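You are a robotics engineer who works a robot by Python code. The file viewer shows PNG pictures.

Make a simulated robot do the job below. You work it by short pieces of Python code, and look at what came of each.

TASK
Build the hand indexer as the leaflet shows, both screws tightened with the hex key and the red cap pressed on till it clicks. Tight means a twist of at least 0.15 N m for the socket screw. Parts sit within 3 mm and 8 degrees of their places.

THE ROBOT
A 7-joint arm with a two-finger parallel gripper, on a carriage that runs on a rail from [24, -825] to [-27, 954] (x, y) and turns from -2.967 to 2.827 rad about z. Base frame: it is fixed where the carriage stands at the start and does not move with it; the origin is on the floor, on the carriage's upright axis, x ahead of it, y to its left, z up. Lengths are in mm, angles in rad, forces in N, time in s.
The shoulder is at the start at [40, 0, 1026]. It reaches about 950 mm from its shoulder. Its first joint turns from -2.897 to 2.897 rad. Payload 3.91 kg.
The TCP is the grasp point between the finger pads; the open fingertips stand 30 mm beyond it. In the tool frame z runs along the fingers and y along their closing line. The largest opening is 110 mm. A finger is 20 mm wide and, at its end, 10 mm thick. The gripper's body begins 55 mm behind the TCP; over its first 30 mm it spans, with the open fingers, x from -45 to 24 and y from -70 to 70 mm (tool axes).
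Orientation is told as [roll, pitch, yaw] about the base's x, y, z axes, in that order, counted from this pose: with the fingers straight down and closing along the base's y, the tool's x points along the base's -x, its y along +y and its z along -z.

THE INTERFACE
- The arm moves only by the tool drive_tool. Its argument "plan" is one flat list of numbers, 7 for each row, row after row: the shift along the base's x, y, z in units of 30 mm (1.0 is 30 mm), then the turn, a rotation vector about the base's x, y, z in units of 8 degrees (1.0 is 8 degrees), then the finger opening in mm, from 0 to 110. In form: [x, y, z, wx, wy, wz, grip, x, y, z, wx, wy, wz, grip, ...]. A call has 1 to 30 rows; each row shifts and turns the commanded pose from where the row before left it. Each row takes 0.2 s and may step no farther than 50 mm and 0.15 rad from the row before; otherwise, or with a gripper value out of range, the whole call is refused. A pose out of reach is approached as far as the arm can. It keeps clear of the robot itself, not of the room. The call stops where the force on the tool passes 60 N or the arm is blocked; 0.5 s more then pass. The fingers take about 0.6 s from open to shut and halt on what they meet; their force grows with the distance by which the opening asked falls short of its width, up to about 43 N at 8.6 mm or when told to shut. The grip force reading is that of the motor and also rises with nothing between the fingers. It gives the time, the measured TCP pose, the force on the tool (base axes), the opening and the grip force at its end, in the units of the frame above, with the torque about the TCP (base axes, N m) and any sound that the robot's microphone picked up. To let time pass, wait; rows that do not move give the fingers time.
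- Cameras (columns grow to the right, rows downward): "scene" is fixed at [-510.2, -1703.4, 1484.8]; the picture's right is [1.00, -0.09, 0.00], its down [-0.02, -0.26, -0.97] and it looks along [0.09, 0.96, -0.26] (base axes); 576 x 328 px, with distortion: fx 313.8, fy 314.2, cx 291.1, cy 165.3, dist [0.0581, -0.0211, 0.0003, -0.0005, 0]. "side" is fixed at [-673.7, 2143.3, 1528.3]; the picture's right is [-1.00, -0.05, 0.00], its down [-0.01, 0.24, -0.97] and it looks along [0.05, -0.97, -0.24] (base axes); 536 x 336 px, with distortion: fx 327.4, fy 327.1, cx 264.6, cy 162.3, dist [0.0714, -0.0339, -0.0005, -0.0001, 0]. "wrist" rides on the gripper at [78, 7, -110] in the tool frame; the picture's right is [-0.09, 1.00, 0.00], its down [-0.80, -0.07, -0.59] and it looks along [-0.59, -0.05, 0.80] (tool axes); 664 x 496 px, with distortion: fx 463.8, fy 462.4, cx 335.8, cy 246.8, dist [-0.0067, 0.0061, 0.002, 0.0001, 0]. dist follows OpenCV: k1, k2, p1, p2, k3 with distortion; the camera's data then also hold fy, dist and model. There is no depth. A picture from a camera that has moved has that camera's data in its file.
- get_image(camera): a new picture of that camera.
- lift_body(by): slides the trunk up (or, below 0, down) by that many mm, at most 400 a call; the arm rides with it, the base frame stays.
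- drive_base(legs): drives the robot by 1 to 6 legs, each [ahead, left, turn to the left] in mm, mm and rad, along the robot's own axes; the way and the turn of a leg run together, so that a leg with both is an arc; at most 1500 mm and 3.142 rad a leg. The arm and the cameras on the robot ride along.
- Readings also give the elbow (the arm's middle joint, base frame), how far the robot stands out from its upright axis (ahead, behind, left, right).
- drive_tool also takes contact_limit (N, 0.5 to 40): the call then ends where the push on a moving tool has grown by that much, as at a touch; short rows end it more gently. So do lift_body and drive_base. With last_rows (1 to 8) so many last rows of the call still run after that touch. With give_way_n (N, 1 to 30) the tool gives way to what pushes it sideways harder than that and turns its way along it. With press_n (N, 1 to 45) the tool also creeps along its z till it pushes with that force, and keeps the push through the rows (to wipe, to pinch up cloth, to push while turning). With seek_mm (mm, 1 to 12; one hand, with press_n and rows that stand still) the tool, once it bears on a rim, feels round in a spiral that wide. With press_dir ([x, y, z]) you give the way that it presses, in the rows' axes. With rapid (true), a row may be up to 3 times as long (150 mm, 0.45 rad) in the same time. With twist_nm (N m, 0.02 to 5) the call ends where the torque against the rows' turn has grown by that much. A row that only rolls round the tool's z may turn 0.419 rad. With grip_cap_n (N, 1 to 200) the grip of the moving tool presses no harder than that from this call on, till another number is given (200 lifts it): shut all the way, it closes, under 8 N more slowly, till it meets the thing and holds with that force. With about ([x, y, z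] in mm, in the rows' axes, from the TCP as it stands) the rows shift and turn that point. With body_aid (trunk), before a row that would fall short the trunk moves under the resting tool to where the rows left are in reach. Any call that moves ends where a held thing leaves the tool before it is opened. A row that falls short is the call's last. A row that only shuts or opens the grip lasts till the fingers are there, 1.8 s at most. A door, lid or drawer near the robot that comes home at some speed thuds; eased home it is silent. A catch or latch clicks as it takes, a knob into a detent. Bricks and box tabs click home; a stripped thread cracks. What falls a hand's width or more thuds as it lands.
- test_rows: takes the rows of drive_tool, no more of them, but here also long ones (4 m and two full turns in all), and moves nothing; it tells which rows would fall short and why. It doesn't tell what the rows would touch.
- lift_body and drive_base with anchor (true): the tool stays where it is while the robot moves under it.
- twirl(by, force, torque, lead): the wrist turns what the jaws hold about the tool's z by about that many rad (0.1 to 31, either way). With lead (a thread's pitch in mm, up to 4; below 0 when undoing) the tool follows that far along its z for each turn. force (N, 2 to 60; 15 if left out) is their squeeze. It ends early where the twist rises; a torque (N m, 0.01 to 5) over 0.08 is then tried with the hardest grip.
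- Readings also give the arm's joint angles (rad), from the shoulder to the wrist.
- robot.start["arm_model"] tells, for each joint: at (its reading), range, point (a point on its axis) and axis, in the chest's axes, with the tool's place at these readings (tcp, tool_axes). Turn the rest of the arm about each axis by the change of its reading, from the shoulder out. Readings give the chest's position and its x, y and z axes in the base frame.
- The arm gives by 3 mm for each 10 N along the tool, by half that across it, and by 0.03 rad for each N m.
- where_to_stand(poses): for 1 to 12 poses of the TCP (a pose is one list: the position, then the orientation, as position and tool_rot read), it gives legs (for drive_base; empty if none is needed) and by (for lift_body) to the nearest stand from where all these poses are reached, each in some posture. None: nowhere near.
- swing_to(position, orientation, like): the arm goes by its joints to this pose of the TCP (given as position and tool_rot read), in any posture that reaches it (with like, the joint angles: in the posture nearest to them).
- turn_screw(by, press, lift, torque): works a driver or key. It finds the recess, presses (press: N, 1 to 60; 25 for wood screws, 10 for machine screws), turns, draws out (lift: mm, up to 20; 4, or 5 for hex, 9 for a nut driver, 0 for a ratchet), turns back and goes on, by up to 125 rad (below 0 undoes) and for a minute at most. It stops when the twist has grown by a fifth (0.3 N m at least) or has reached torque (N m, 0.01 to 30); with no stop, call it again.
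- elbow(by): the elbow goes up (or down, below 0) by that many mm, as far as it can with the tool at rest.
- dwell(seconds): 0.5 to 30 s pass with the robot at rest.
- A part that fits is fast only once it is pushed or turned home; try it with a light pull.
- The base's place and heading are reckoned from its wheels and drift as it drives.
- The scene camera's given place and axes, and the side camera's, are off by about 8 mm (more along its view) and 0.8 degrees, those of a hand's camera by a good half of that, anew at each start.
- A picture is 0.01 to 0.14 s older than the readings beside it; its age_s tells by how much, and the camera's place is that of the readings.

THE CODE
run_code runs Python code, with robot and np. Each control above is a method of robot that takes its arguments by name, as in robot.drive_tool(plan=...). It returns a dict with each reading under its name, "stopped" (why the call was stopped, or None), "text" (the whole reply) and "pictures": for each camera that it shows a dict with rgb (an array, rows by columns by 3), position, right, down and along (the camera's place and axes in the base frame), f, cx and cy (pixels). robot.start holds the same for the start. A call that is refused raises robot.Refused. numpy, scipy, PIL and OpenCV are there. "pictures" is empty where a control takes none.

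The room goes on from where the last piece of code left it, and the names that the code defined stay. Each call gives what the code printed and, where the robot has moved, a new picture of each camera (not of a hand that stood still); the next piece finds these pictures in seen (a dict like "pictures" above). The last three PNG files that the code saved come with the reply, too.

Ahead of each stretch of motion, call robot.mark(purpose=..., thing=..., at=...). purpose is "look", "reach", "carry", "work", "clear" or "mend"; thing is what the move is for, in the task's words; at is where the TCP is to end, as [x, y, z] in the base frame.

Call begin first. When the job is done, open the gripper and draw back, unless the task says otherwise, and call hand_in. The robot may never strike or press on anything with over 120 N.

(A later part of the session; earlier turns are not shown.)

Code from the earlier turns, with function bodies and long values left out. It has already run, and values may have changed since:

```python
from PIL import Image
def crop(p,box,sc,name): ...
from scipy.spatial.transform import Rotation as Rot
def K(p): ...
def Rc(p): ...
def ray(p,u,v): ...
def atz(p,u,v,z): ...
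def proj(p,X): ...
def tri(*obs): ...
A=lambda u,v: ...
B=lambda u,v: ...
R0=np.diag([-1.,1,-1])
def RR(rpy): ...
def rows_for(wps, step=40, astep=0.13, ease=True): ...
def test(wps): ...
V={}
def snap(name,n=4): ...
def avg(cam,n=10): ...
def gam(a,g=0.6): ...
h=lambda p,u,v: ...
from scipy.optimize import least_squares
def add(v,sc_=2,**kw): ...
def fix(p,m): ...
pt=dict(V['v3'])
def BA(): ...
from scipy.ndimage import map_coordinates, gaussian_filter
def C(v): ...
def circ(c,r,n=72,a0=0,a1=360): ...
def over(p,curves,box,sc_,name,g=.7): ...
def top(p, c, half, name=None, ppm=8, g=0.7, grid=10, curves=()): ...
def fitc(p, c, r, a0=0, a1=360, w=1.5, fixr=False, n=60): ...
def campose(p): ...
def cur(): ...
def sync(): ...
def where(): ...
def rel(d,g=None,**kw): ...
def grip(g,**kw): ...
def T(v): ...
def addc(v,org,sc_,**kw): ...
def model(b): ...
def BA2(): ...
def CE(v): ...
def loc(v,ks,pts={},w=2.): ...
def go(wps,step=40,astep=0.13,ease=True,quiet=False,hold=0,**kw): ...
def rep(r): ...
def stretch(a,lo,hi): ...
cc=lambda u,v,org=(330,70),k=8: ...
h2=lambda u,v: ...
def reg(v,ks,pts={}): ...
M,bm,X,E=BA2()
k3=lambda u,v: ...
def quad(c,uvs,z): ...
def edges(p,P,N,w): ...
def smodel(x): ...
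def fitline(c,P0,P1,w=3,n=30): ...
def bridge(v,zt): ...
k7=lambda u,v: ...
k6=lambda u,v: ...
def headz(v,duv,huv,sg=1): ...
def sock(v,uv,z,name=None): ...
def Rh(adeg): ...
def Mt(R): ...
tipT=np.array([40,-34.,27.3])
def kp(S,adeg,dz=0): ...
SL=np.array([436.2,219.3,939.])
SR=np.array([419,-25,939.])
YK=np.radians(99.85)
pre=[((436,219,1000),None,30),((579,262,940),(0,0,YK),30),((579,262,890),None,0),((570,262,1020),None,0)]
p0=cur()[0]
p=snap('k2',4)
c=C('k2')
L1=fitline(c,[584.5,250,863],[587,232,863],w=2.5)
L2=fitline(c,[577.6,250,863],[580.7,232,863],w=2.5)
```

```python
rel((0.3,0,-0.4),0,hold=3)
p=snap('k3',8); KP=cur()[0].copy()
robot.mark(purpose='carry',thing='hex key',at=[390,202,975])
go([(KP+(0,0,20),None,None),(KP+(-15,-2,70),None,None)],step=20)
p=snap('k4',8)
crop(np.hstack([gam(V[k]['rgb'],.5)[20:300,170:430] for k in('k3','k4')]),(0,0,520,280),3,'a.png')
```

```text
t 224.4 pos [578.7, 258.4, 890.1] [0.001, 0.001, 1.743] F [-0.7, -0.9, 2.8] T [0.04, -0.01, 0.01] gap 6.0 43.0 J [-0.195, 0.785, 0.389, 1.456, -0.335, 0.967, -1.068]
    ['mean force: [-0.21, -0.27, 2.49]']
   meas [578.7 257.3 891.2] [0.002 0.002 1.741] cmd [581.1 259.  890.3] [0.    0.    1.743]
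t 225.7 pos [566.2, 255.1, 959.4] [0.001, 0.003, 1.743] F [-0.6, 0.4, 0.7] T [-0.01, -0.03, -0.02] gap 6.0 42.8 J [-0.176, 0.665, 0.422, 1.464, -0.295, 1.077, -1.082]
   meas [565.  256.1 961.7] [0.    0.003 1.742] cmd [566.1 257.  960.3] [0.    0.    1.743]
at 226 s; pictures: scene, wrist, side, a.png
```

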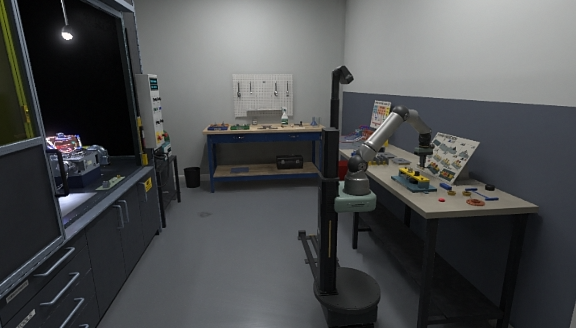

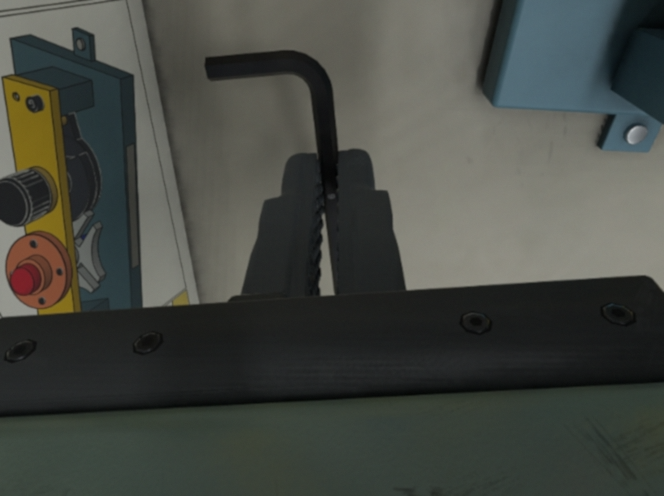

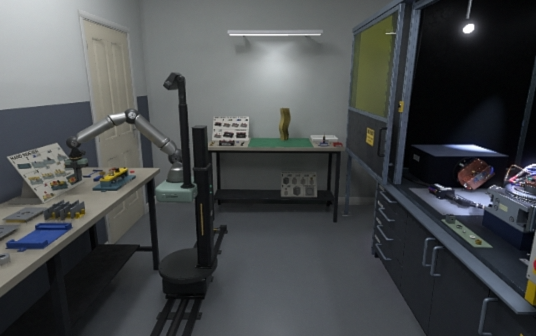

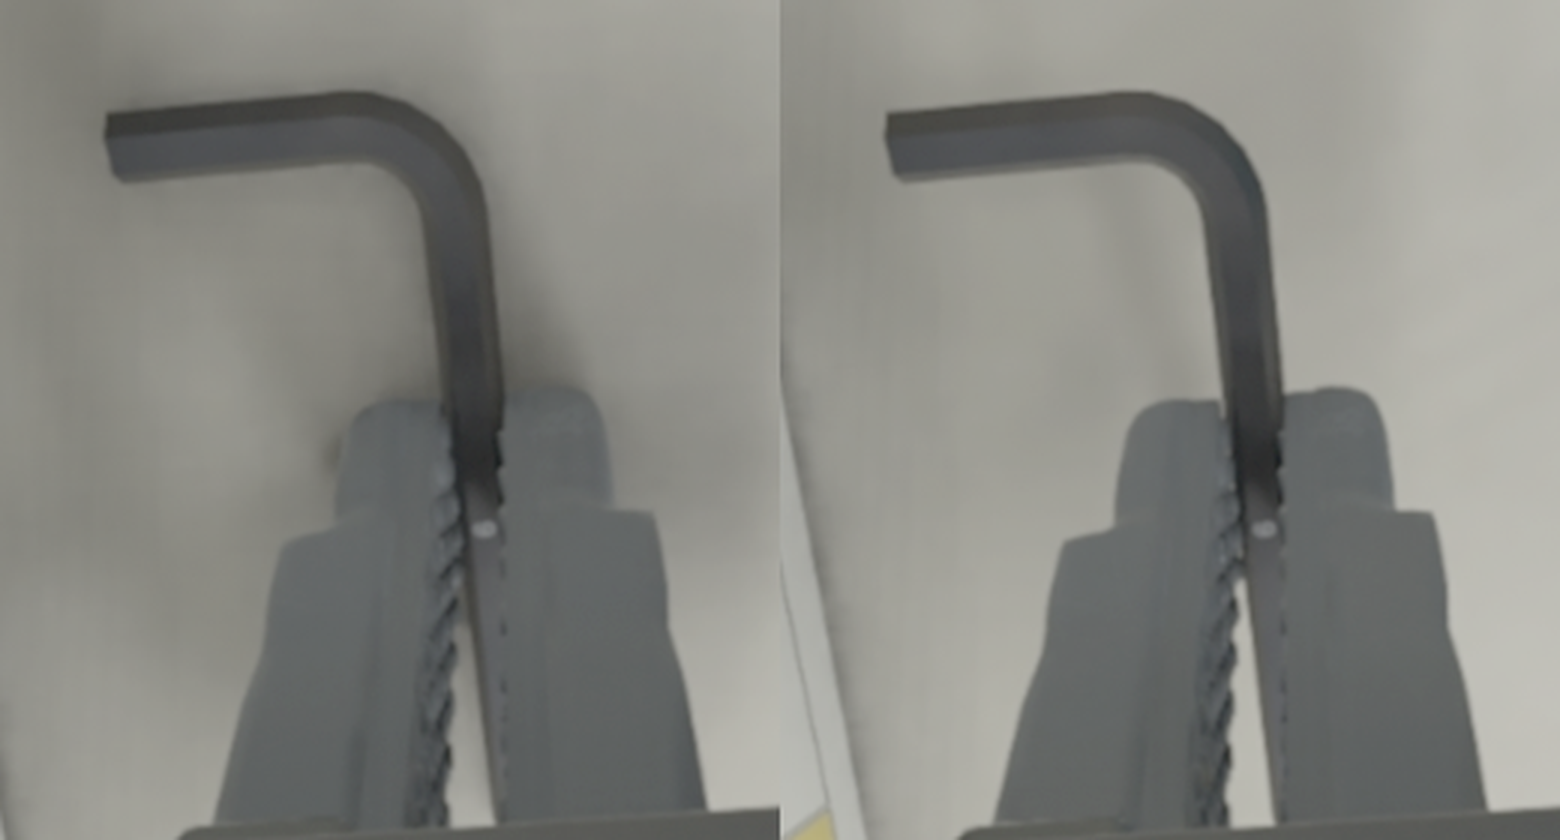

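```python
def keytip(v,z=-27.2):
    c=T(v); a=fitline(c,[-43.5,-13,z],[-43.5,-30,z],w=2.5); b=fitline(c,[-36.6,-13,z],[-36.6,-30,z],w=2.5)
    l1=fitline(c,[-28,3.4,z],[-13,3.4,z],w=1.5); l2=fitline(c,[-28,-3.4,z],[-13,-3.4,z],w=1.5)
    xm=(a[1][0]+b[1][0])/2; e=fitline(c,[xm-1.2,-32.3,z+3],[xm+1.2,-32.3,z+3],w=2)
    print(v,'short',a[0][0].round(2),a[1][0].round(2),b[0][0].round(2),b[1][0].round(2),'long',l1[0][1].round(2),l1[1][1].round(2),l2[0][1].round(2),l2[1][1].round(2),'end',e[0][1].round(2),e[1][1].round(2))
    return R0@np.array([xm,(e[0][1]+e[1][1])/2,z])
keytip('k3');tipT=keytip('k4');print(tipT)
HP=np.array([[x,y,z] for x in(-45,24) for y in(-70,70) for z in(-55,-100)]+[[x,y,z] for x in(60,110) for y in(-25,35) for z in(-90,-150)]+[[60*np.cos(a),60*np.sin(a),z] for a in np.arange(8)*np.pi/4 for z in(-130,-205,-240)]+[[0,0,-265],[40,-33,27],[-50,0,27],[10,-14,30],[-10,-14,30],[10,-25,-10],[-10,-25,-10]])
def clear(wps):
    rows,_=rows_for(wps,10,.05,False); p,R=cur(); out=[]
    for row in rows:
        p=p+np.array(row[:3])*30; R=Rot.from_rotvec(np.radians(np.array(row[3:6])*8))*R
        W=p+HP@Mt(R).T
        leaf=np.where((W[:,1]>30)&(W[:,1]<510),(650-.028*(W[:,1]-55)-W[:,0])*.88+(W[:,2]-862)*.48,999).min()
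        asm=np.linalg.norm(np.maximum(np.c_[abs(W[:,0]-428)-30,abs(W[:,1]-97)-135,W[:,2]-931],0),axis=1).min()
        hub=np.linalg.norm(np.maximum(np.c_[abs(W[:,0]-428)-15,abs(W[:,1]-97)-55,W[:,2]-966],0),axis=1).min()
        out.append((leaf,asm,hub,W[:,2].min()-860))
    print('min leaf, bridge, hubs, bench',np.min(out,0).round(0))
q=kp(SL,-35,14); Rn=cur()[1]; wv=(q[1]*Rn.inv()).as_rotvec(); mid=lambda f:Rot.from_rotvec(wv*f)*Rn
WL=[((530,252,1025),mid(.2),0),((430,225,1045),mid(.75),0),kp(SL,-35,45),q]
clear(WL); test(WL); print(q[0],len(rows_for(WL,30,.13)[0]))
```

```text
k3 short -43.38 -43.47 -36.6 -36.6 long 3.76 3.73 -3.03 -3.14 end -31.81 -31.86
k4 short -43.37 -43.49 -36.61 -36.69 long 3.7 3.69 -2.95 -3.04 end -31.8 -31.8
[ 40.091 -31.8    27.2  ]
min leaf, bridge, hubs, bench [75. 21. 25. 55.]
every row is in reach
[390.924 202.061 984.8  ] 24
at 226 s; pictures: scene, wrist, side
```

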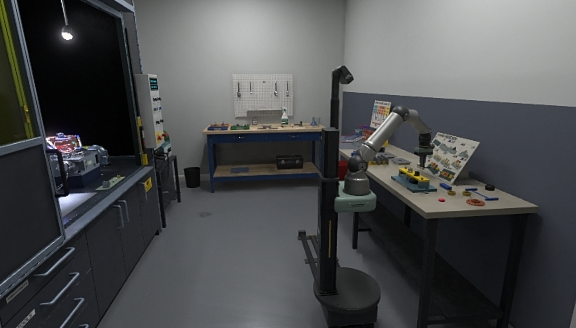

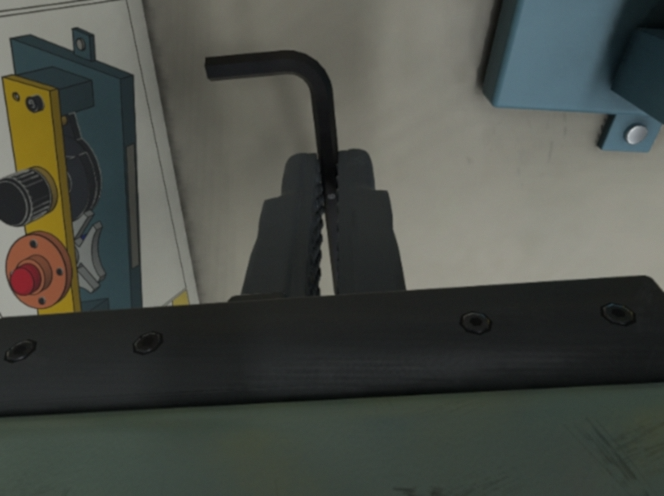

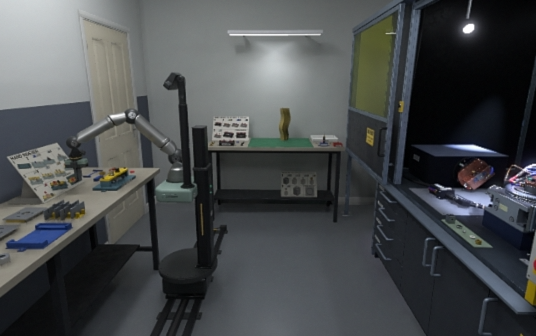

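```python
robot.mark(purpose='carry',thing='hex key',at=list(q[0]))
r=go(WL,step=30,astep=.12); print(r['elbow'],r['trunk travel left (down, up)'])
p=snap('k5',8); keytip('k5')
def side_(v,box,k,name,g=.6):
    im=Image.fromarray(gam(V[v]['rgb'],g)).crop(box); im.resize((im.width*k,im.height*k),Image.LANCZOS).save(name)
side_('k5',(0,0,330,250),4,'a.png')
```

```text
t 231.5 pos [391.0, 204.1, 985.6] [1.563, -0.001, -2.179] F [1.1, -0.1, -0.6] T [0.0, -0.03, 0.01] gap 6.0 43.1 J [-0.728, 0.611, 0.363, 2.299, -1.557, 1.78, -1.824]
   meas [391.6 202.8 986.5] [ 1.565 -0.    -2.179] cmd [390.9 202.1 984.8] [ 1.571 -0.    -2.182]
[214.1, 173.5, 1317.9] [-472.0, 118.0]
k5 short -43.5 -43.5 -36.72 -36.75 long 1.91 1.79 -2.97 -3.03 end -31.68 -31.77
at 232 s; pictures: scene, wrist, side, a.png
```

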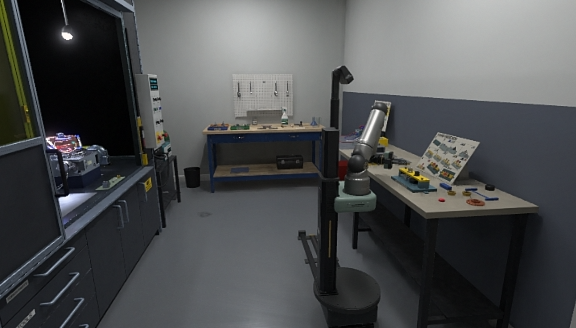

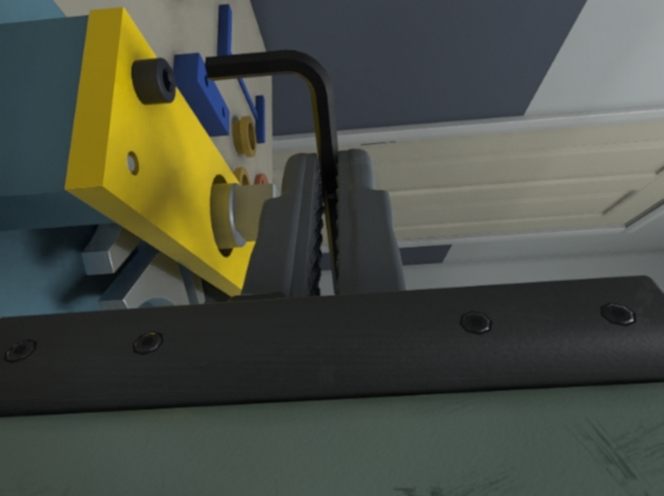

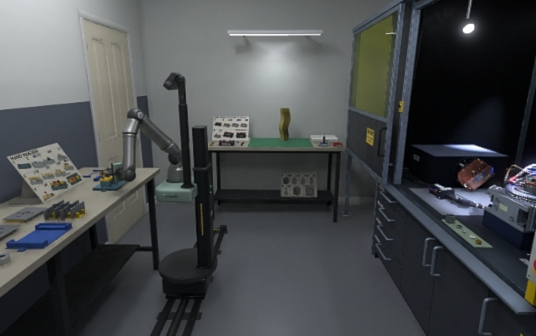

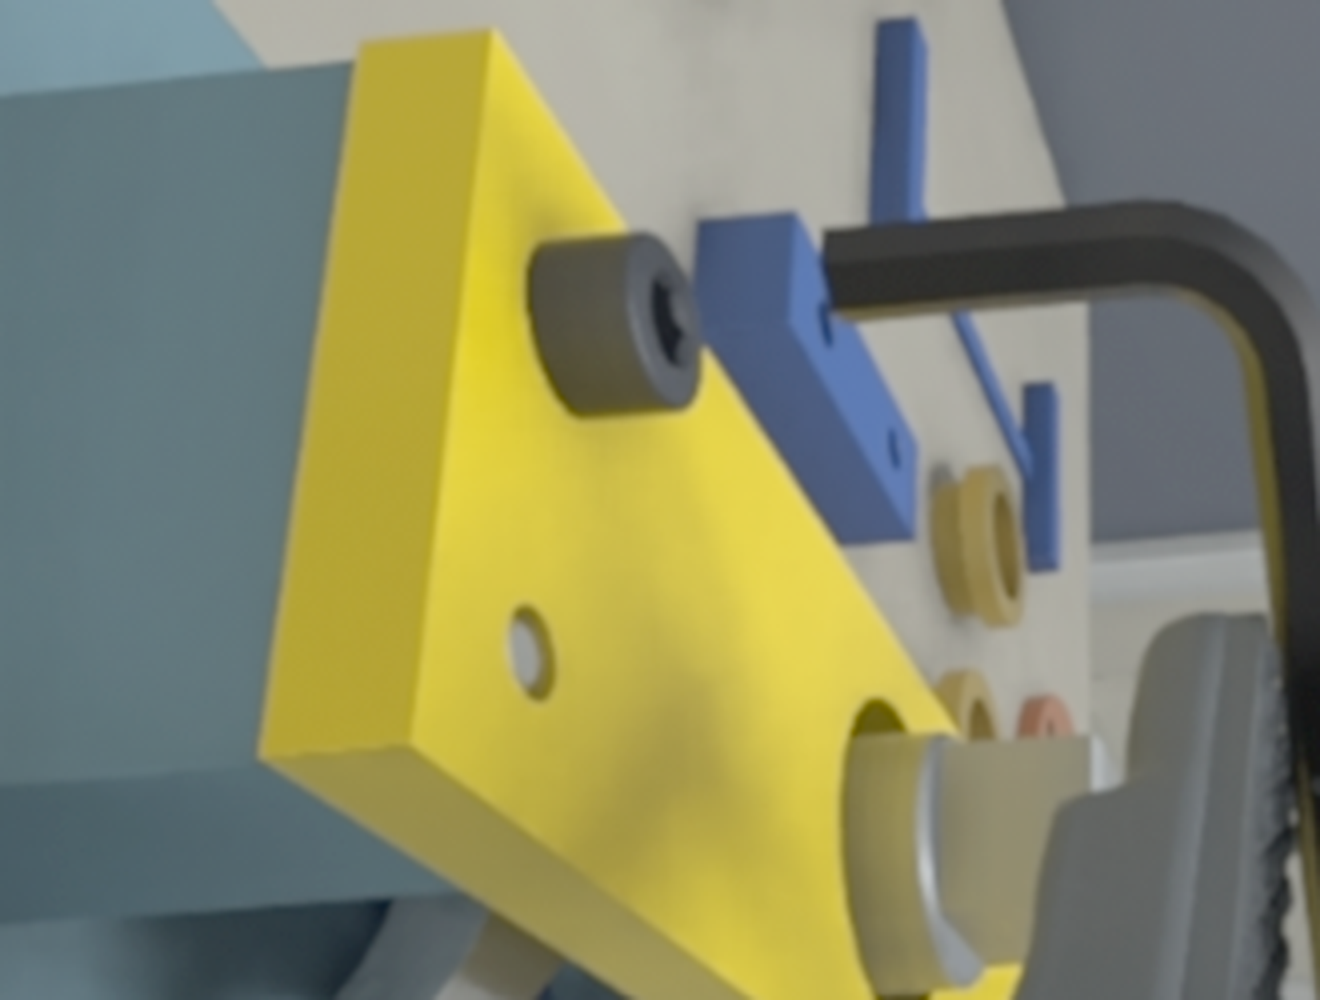

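```python
k4=lambda u,v:cc(u,v,(0,0),4)
def BW(x,y,z): return Rot.from_euler('z',bm[2]).apply([x,y,z])+(bm[0],bm[1],0)
def pnp(v,pairs):
    P=np.array([a for a,b in pairs]);uv=np.array([b for a,b in pairs])
    f=lambda e:np.r_[e[:3]/3.*.3,e[3:]/.003*.3,(proj(fix(V[v],M+e),P)-uv).ravel()]
    o=least_squares(f,np.zeros(6),x_scale='jac'); E[v]=o.x; print(v,'e',o.x[:3],o.x[3:]*1000,'res',o.fun[6:].round(1)); return CE(v)
def tool_in(v):
    # where the hand is, in the model's frame, from the located camera
    c=CE(v); t=fix(pt,M); Rt=Rc(c)@Rc(t).T; return c['position']-Rt@t['position'],Rt
SL=BW(12,122,939);SR=BW(-12,-122,939)
c=pnp('k5',[(BW(28,134,931),k4(494,30)),(BW(28,134,921),k4(361,44)),(BW(-28,134,931),k4(411,746)),(BW(-28,134,921),k4(258,755)),(BW(-15,122,931),k4(531,652)),(SL,k4(672,321))])
tp,Rt=tool_in('k5'); tipW=tp+Rt@tipT; print(tp,tipW,SL,SL-tipW)
hexp=lambda c0,r,a0:np.concatenate([np.linspace(c0+r*np.array([np.cos(a),np.sin(a),0]),c0+r*np.array([np.cos(a+np.pi/3),np.sin(a+np.pi/3),0]),4,endpoint=False) for a in a0+np.arange(6)*np.pi/3])
over(c,[circ(SL-(0,0,.6),6.5,40),circ(SL-(0,0,8),6.5,40),hexp(SL-(0,0,.3),3.55,np.radians(-5)),hexp(tipW,3.4,np.radians(-5)),circ(BW(0,40,931),19)],(110,30,260,200),7,'a.png',g=.5)
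```

```text
k5 e [-0.196 -2.048 -0.387] [ 7.593 -2.216 -0.034] res [ 1.1  0.1  0.5  0.1  0.6  0.2  0.   1.1 -0.6 -0.5 -1.7 -1.1]
[392.175 203.285 984.228] [437.1   221.161 952.283] [436.354 219.604 939.   ] [ -0.746  -1.557 -13.283]
at 232 s; pictures: a.png
```

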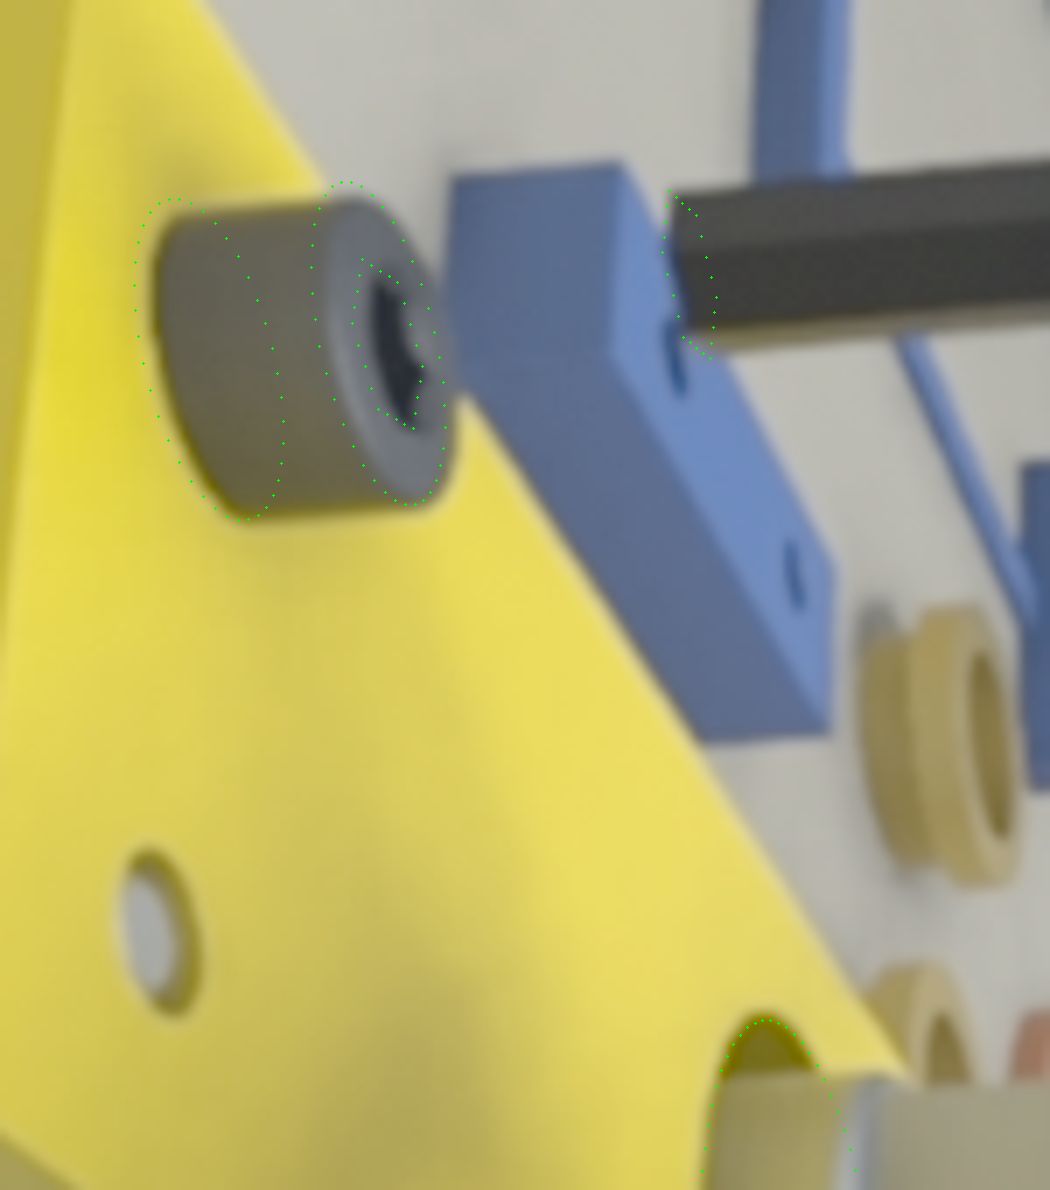

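```python
robot.mark(purpose='work',thing='left screw with the hex key',at=list(cur()[0]+(-1.1,-1.85,-16.5)))
rel((-1.1,-1.85,-10),step=5)
p=snap('k6',8); side_('k6',(0,0,330,250),4,'a.png')
```

```text
t 232.8 pos [390.8, 200.0, 974.6] [1.563, -0.001, -2.179] F [-0.3, 0.5, 0.1] T [0.05, 0.01, -0.01] gap 6.0 42.8 J [-0.731, 0.637, 0.356, 2.307, -1.559, 1.78, -1.789]
   meas [390.3 199.2 975.9] [ 1.565 -0.001 -2.18 ] cmd [389.8 200.2 974.8] [ 1.571 -0.    -2.182]
at 233 s; pictures: scene, wrist, side, a.png
```

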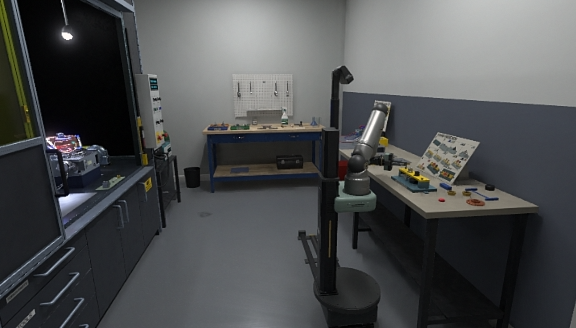

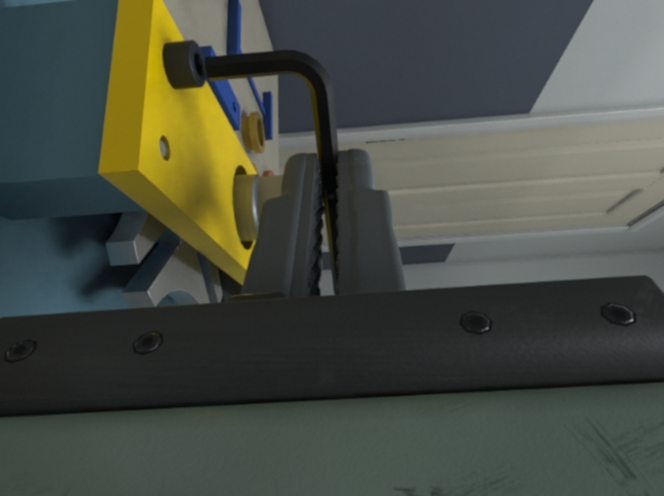

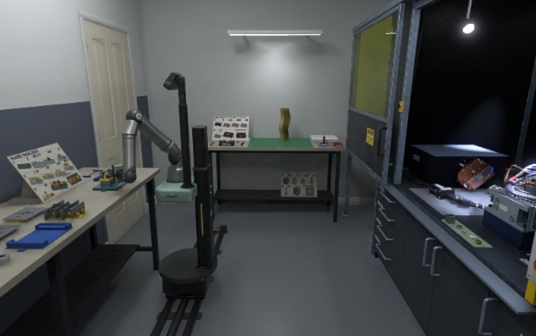

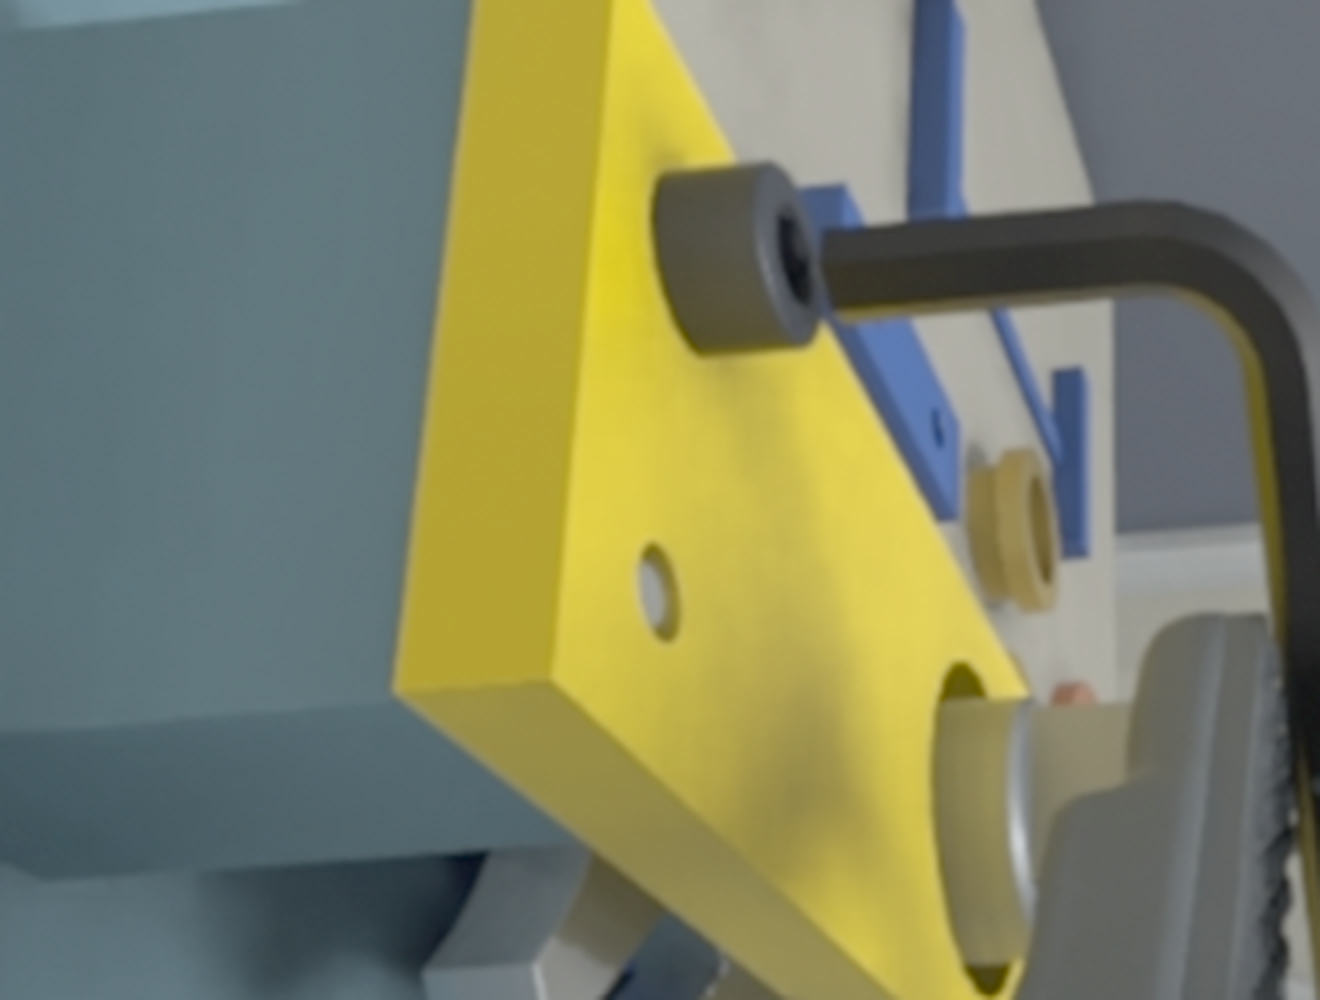

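```python
def seg(a,b,n=15):
    a=np.array(a,float);b=np.array(b,float);t=np.linspace(0,1,n)[:,None];return a+t*(b-a),np.tile((b-a)/np.linalg.norm(b-a),(n,1))
def arc(c0,r,a0,a1,n=15):
    a=np.radians(np.linspace(a0,a1,n));return circ(c0,r,n,a0,a1),np.c_[-np.sin(a),np.cos(a),0*a]
def sil(c,c0,r,z0,z1,n=8):
    d=np.array(c0[:2])-c['position'][:2];L=np.linalg.norm(d);a=np.arctan2(d[1],d[0]);b=np.pi/2+np.arcsin(r/L)
    return [seg([*(c0[:2]+r*np.array([np.cos(a+s_*b),np.sin(a+s_*b)])),z0],[*(c0[:2]+r*np.array([np.cos(a+s_*b),np.sin(a+s_*b)])),z1],n) for s_ in(1,-1)]
def find(c,P,Tn,w):
    uv=proj(c,P);tn=proj(c,P+Tn*.1)-uv;tn/=np.linalg.norm(tn,axis=1)[:,None];N=np.c_[tn[:,1],-tn[:,0]]
    t=np.linspace(-w,w,int(w*16)+1);G=(uv[:,None]+N[:,None]*t[None,:,None]).reshape(-1,2);img=c['rgb'].astype(float)
    S=np.stack([map_coordinates(img[...,k],[G[:,1],G[:,0]],order=3,mode='nearest').reshape(len(P),-1) for k in range(3)],-1)
    g=np.linalg.norm(np.gradient(gaussian_filter(S,(0,2,0)),axis=1),axis=2);j=g.argmax(1)
    ok=(uv[:,0]>3)&(uv[:,1]>3)&(uv[:,0]<660)&(uv[:,1]<290)
    return uv+N*t[j][:,None],N,ok*1.
def efit(v,segs,ws=(4,2,1.5)):
    P=np.concatenate([a for a,b in segs]);Tn=np.concatenate([b for a,b in segs]);e=E.get(v,np.zeros(6))
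    for w in ws:
        Q,N,ok=find(fix(V[v],M+e),P,Tn,w)
        f=lambda e:np.r_[e[:3]/3.*.8,e[3:]/.003*.8,ok*((proj(fix(V[v],M+e),P)-Q)*N).sum(1)]
        o=least_squares(f,e,x_scale='jac',loss='soft_l1',f_scale=.6);e=o.x
    E[v]=e;i=6;rs=[]
    for a,b in segs: rs.append(float(np.median(o.fun[i:i+len(a)]).round(2)));i+=len(a)
    print(v,'e',e[:3],e[3:]*1000,rs);return CE(v)
def headoff(c,S):
    ss=sil(c,S,6.5,933,937.5);o=[]
    for P,Tn in ss:
        Q,N,ok=find(c,P,Tn,4);d=[ray(c,*q)[1] for q in Q];o.append(np.median([np.arctan2(x[1],x[0]) for x in d]))
    a=np.mean(o);L=np.linalg.norm(S[:2]-c['position'][:2]);print('head range by width',(6.5/np.sin(abs(o[0]-o[1])/2)).round(1),'by model',L.round(1))
    return np.r_[c['position'][:2]+L*np.array([np.cos(a),np.sin(a)]),S[2]]
EL=[seg(BW(-26,134,931),BW(26,134,931)),seg(BW(-26,134,921),BW(26,134,921)),seg(BW(-28,134,922),BW(-28,134,930),8),seg(BW(-28,131,931),BW(-28,70,931)),seg(BW(-28,131,921),BW(-28,70,921)),seg(BW(28,95,931),BW(28,45,931)),seg(BW(28,132,931),BW(28,112,931),8),seg(BW(28,134,922),BW(28,134,930),8),arc(BW(0,40,931),19,60,180)]
c=efit('k5',EL);tp,Rt=tool_in('k5'); print(headoff(c,SL)-SL,headoff(c,SL)-(tp+Rt@tipT))
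c=pnp('k6',[(BW(-28,134,931),k4(552,681)),(BW(-28,134,921),k4(393,690)),(BW(-15,122,931),k4(659,592)),(SL+(-.3,-.3,.6),k4(796,255))])
c=efit('k6',EL);tp,Rt=tool_in('k6'); dk=headoff(c,SL)-(tp+Rt@tipT);print(headoff(c,SL)-SL,dk,Rt[:,1])
```

```text
k5 e [ 0.331 -1.505 -0.284] [ 1.438 -3.893  0.705] [-0.13, 0.01, -0.01, 0.14, -0.11, -0.13, -0.14, 0.12, -0.02]
head range by width 147.8 by model 144.4
head range by width 147.8 by model 144.4
[-0.49 -0.42  0.  ] [ -0.959  -1.862 -13.568]
k6 e [ 0.214 -1.625 -0.936] [ 4.022 -2.513 -2.285] res [ 0.4 -0.1  0.1  0.8 -1.  -0.9  0.4  0.1]
k6 e [-0.056 -1.923 -0.113] [ 1.286 -3.093  0.899] [-0.24, 0.12, -0.02, 0.13, -0.12, -0.11, 0.06, 0.0, -0.11]
head range by width 145.3 by model 142.2
head range by width 145.3 by model 142.2
[-0.54  -0.486  0.   ] [ 0.379  2.212 -2.589] [ 0.006 -0.006  1.   ]
at 233 s; pictures: none, as the robot has not moved
```

```python
def chk(v,prev,ES=EL,S=SL):
    snap(v,6);E[v]=E[prev].copy();c=efit(v,ES,(7,4,2,1.5));tp,Rt=tool_in(v);dk=headoff(c,S)-(tp+Rt@tipT);print('screw - tip',dk,'axis',Rt[:,1],'a',np.degrees(np.arctan2(Rt[1,2],Rt[0,2])).round(1))
    side_(v,(130,10,350,130),6,'a.png',.5);return dk
rel((0.3,1.7,-0.5)); dk=chk('k7','k6')
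```

```text
t 233.4 pos [390.0, 201.4, 974.1] [1.563, -0.001, -2.179] F [0.4, 0.6, 0.7] T [0.01, -0.03, 0.0] gap 6.0 42.6 J [-0.731, 0.639, 0.356, 2.302, -1.557, 1.782, -1.792]
   meas [390.4 201.7 976.4] [ 1.565  0.    -2.179] cmd [390.1 201.9 974.3] [ 1.571 -0.    -2.182]
k7 e [-0.476 -2.32   0.575] [ 0.488 -2.896 -0.301] [-0.26, 0.11, -0.01, 0.12, -0.13, -0.12, -0.0, 0.0, -0.12]
head range by width 146.5 by model 143.3
screw - tip [ 0.082  0.472 -2.716] axis [ 0.006 -0.006  1.   ] a -34.8
at 233 s; pictures: scene, wrist, side, a.png
```

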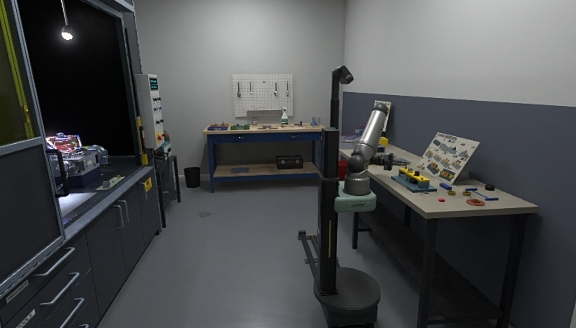

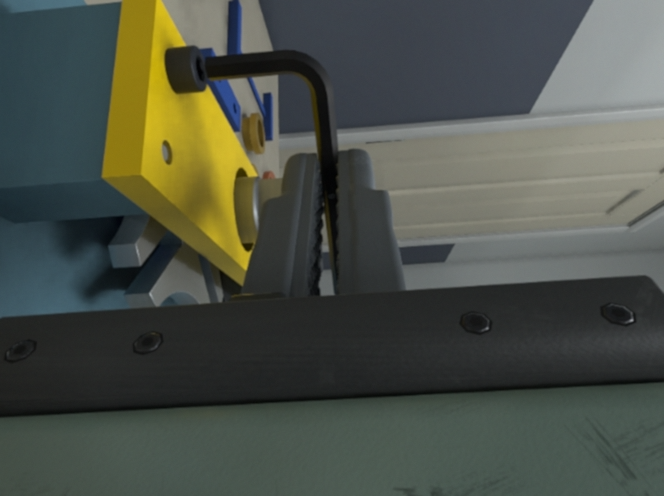

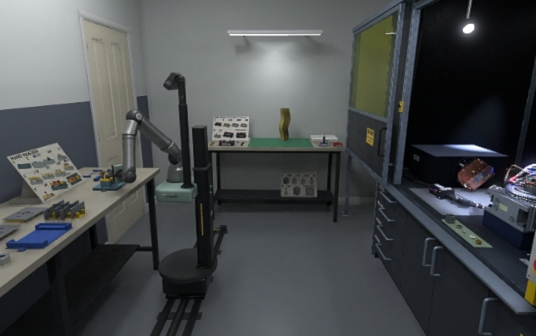

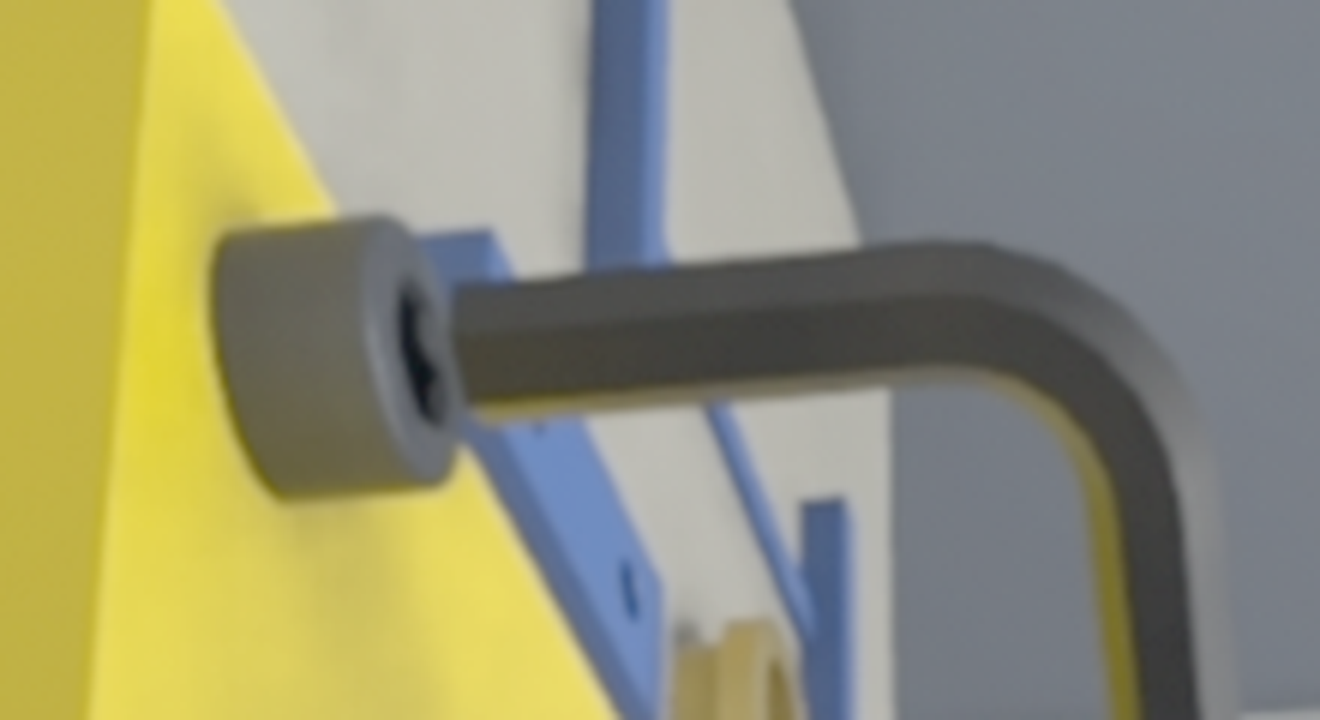

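```python
p0=cur()[0]
go([(p0+(0.1,0.5,-1),None,None),(p0+(0.1,0.6,-9),None,None)],step=2,ease=False,contact_limit=4); dk=chk('k8','k7'); keytip('k8')
```

```text
t 235.0 pos [389.7, 203.0, 971.5] [1.57, 0.005, -2.18] F [0.0, -0.2, -0.2] T [0.01, -0.04, -0.04] gap 6.0 43.0 J [-0.763, 0.649, 0.326, 2.297, -1.55, 1.775, -1.778]
    ["stopped in row 5: the force on the tool changed by as much as was asked; the commanded pose now lies on the row's line, as far along as the tool got"]
   meas [389.1 201.5 972.2] [ 1.572  0.006 -2.181] cmd [390.2 202.4 971.9] [ 1.571 -0.    -2.182]
k8 e [ 0.997 -1.453 -0.043] [ 1.689 -2.072 -0.625] [-0.23, 0.13, -0.0, 0.12, -0.01, 0.0, -0.01, 0.0, 0.0]
head range by width 148.2 by model 144.9
screw - tip [ 0.521 -0.907  0.006] axis [-0.004 -0.006  1.   ] a -34.8
k8 short -43.4 -43.54 -36.72 -36.75 long 2.03 1.93 -2.81 -2.97 end -31.79 -31.93
at 235 s; pictures: scene, wrist, side, a.png
```

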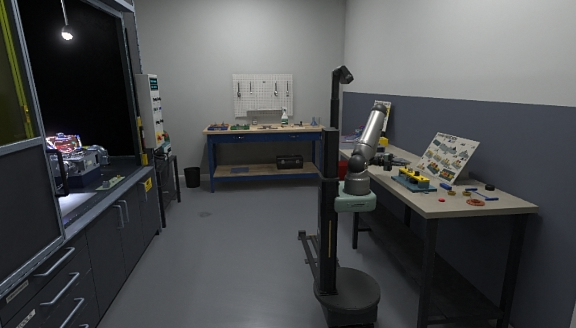

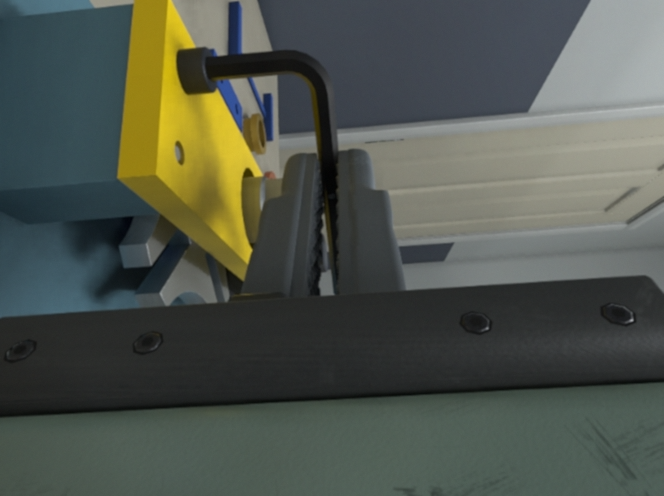

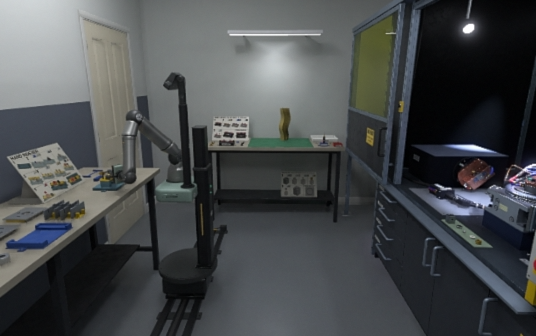

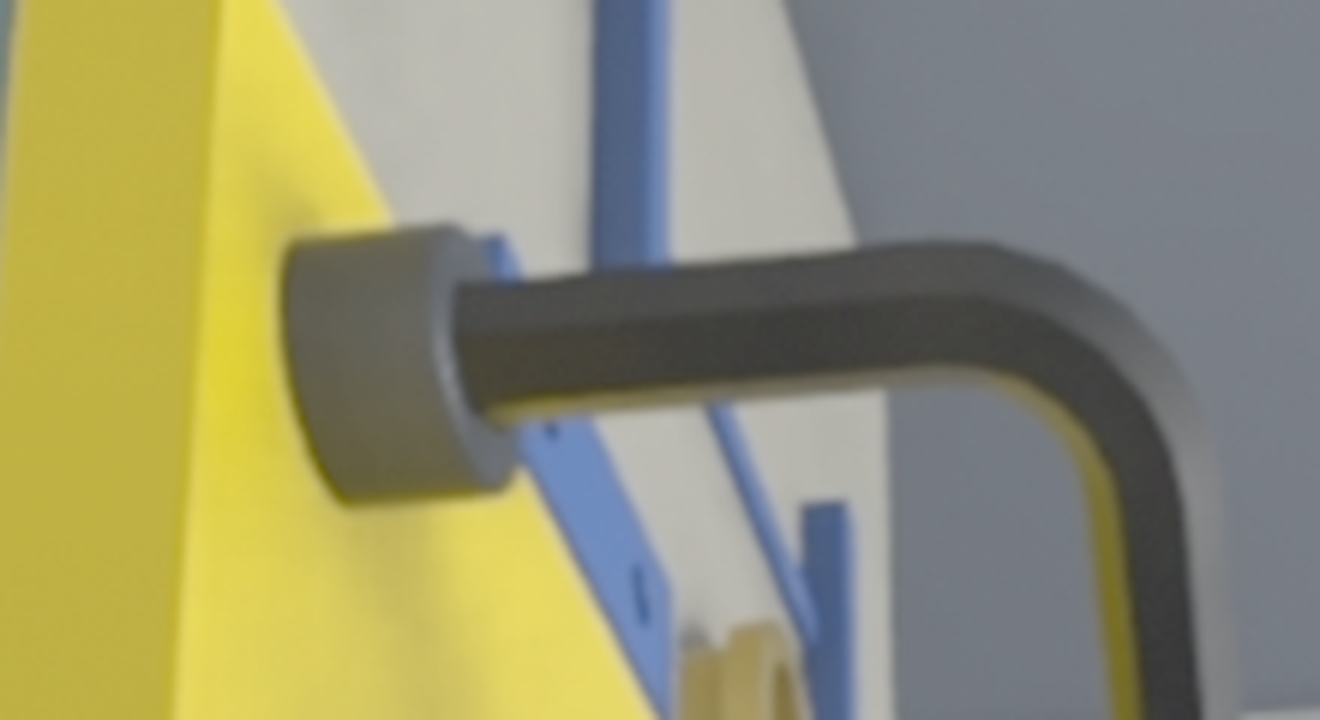

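```python
def rimz(v,S):
    c=CE(v);H=headoff(c,S);a=np.degrees(np.arctan2(*(c['position']-H)[1::-1]))
    P,Tn=arc(np.r_[H[:2],931.5],6.4,a-45,a+45);Q,N,ok=find(c,P,Tn,3)
    zb=least_squares(lambda z:((proj(c,P+(0,0,z[0]))-Q)*N).sum(1),[0.],loss='soft_l1').x[0]+931.5
    tp,Rt=tool_in(v);tw=tp+Rt@tipT;print('head bottom',zb,'tip',tw,'on top plane',H-atz(c,*proj(c,tw)[0],zb+8));return H,zb,tw
for v in('k5','k7','k8'): H,zb,tw=rimz(v,SL)
c=CE('k8');Ht=np.r_[H[:2],zb+8]
over(c,[circ(Ht-(0,0,.6),6.45,40),circ(Ht-(0,0,8),6.45,40),hexp(Ht,3.5,np.radians(-5))],(165,35,245,105),14,'a.png',g=.5)
c=CE('k7');over(c,[circ(Ht-(0,0,.6),6.45,40),circ(Ht-(0,0,8),6.45,40),hexp(Ht,3.5,np.radians(-5))],(155,35,235,105),14,'b.png',g=.5)
```

```text
head range by width 147.8 by model 144.4
head bottom 931.7069386155283 tip [436.822 221.046 952.568] on top plane [-29.78   30.986  -0.707]
head range by width 146.5 by model 143.3
head bottom 931.5742008034267 tip [435.748 218.669 941.716] on top plane [-4.716  5.946 -0.574]
head range by width 148.2 by model 144.9
head bottom 931.557454280346 tip [435.269 220.017 938.994] on top plane [ 1.821 -2.387 -0.557]
at 235 s; pictures: a.png, b.png
```

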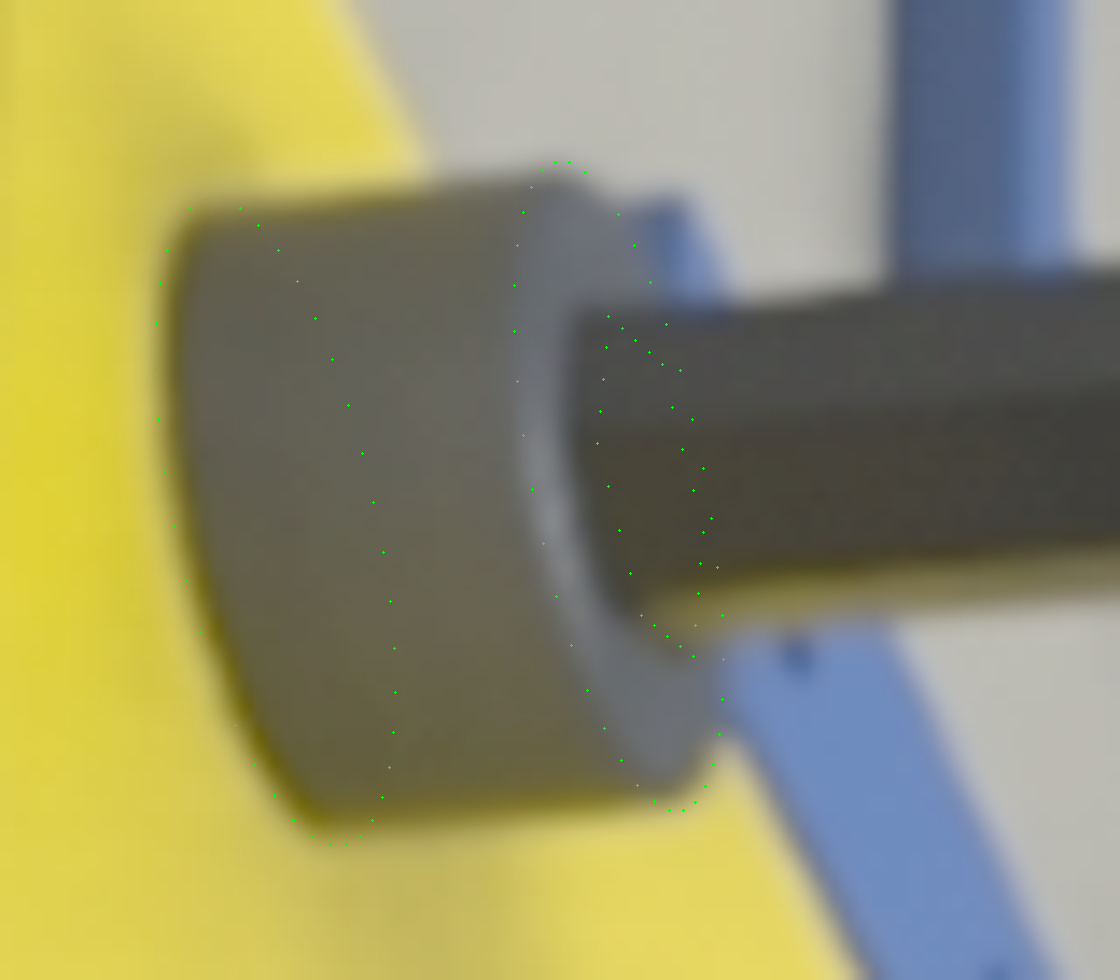

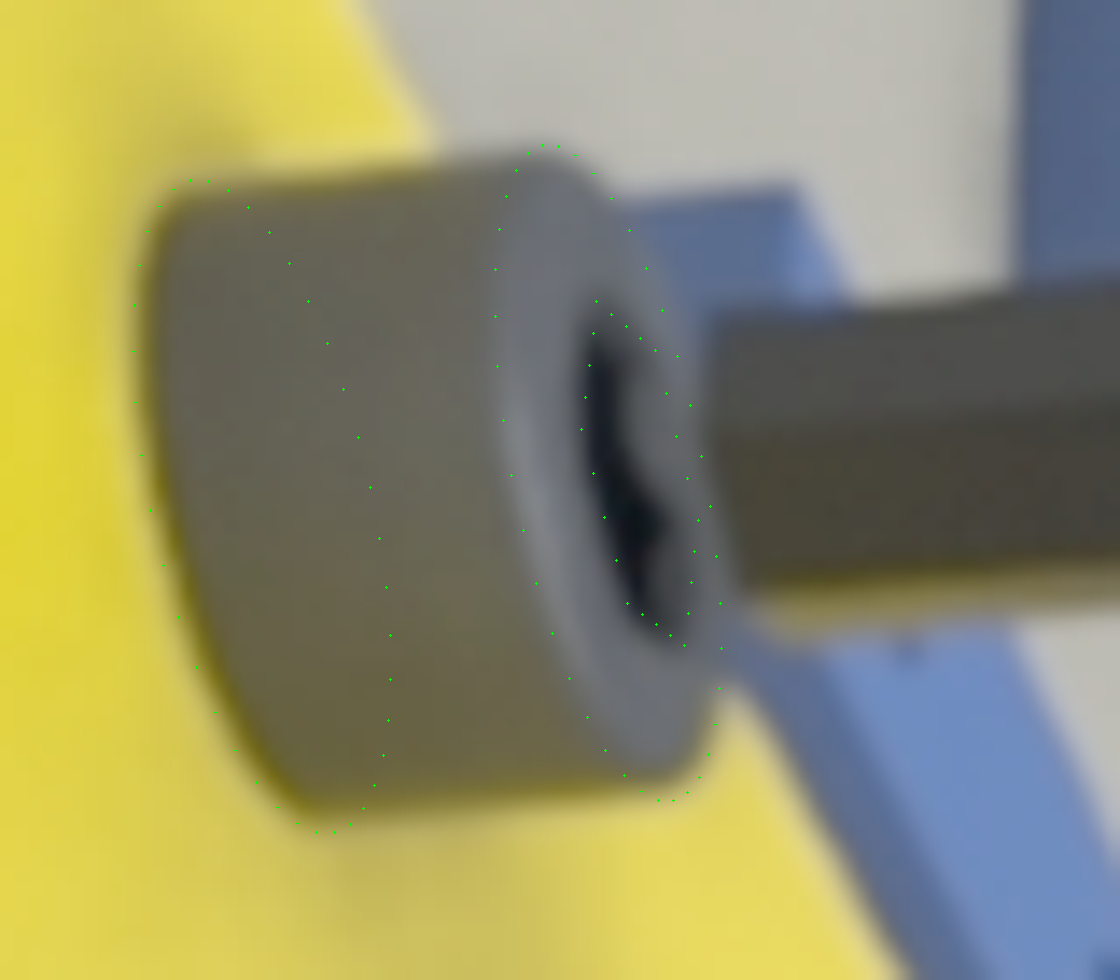

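```python
p0=cur()[0]
go([(p0+(1.5,-2.0,0),None,None)],step=.45,ease=False,hold=6,press_n=3,press_dir=[0,0,-1]); dk=chk('k9','k8'); keytip('k9'); rimz('k9',SL)
```

```text
t 237.6 pos [390.9, 202.3, 970.6] [1.57, -0.006, -2.183] F [0.7, -0.2, -0.3] T [-0.02, 0.01, -0.02] gap 6.0 43.0 J [-0.757, 0.648, 0.325, 2.299, -1.555, 1.77, -1.789]
    ['mean force: [-0.47, 0.31, 1.94]']
   meas [390.5 201.  972.7] [ 1.569 -0.006 -2.181] cmd [390.7 201.7 971.6] [ 1.57  -0.006 -2.182]
k9 e [ 0.268 -2.02   0.614] [ 2.335 -2.678 -0.282] [-0.12, 0.13, -0.03, 0.25, -0.11, -0.01, -0.01, 0.0, -0.12]
head range by width 145.6 by model 142.8
screw - tip [-0.702  0.746  0.751] axis [0.006 0.001 1.   ] a -34.8
k9 short -43.38 -43.51 -36.69 -36.75 long 2.02 1.91 -2.85 -2.99 end -32.47 -32.48
head range by width 145.6 by model 142.8
head bottom 931.5684709055233 tip [436.518 218.388 938.249] on top plane [ 2.317 -2.728 -0.568]
at 238 s; pictures: scene, wrist, side, a.png
```

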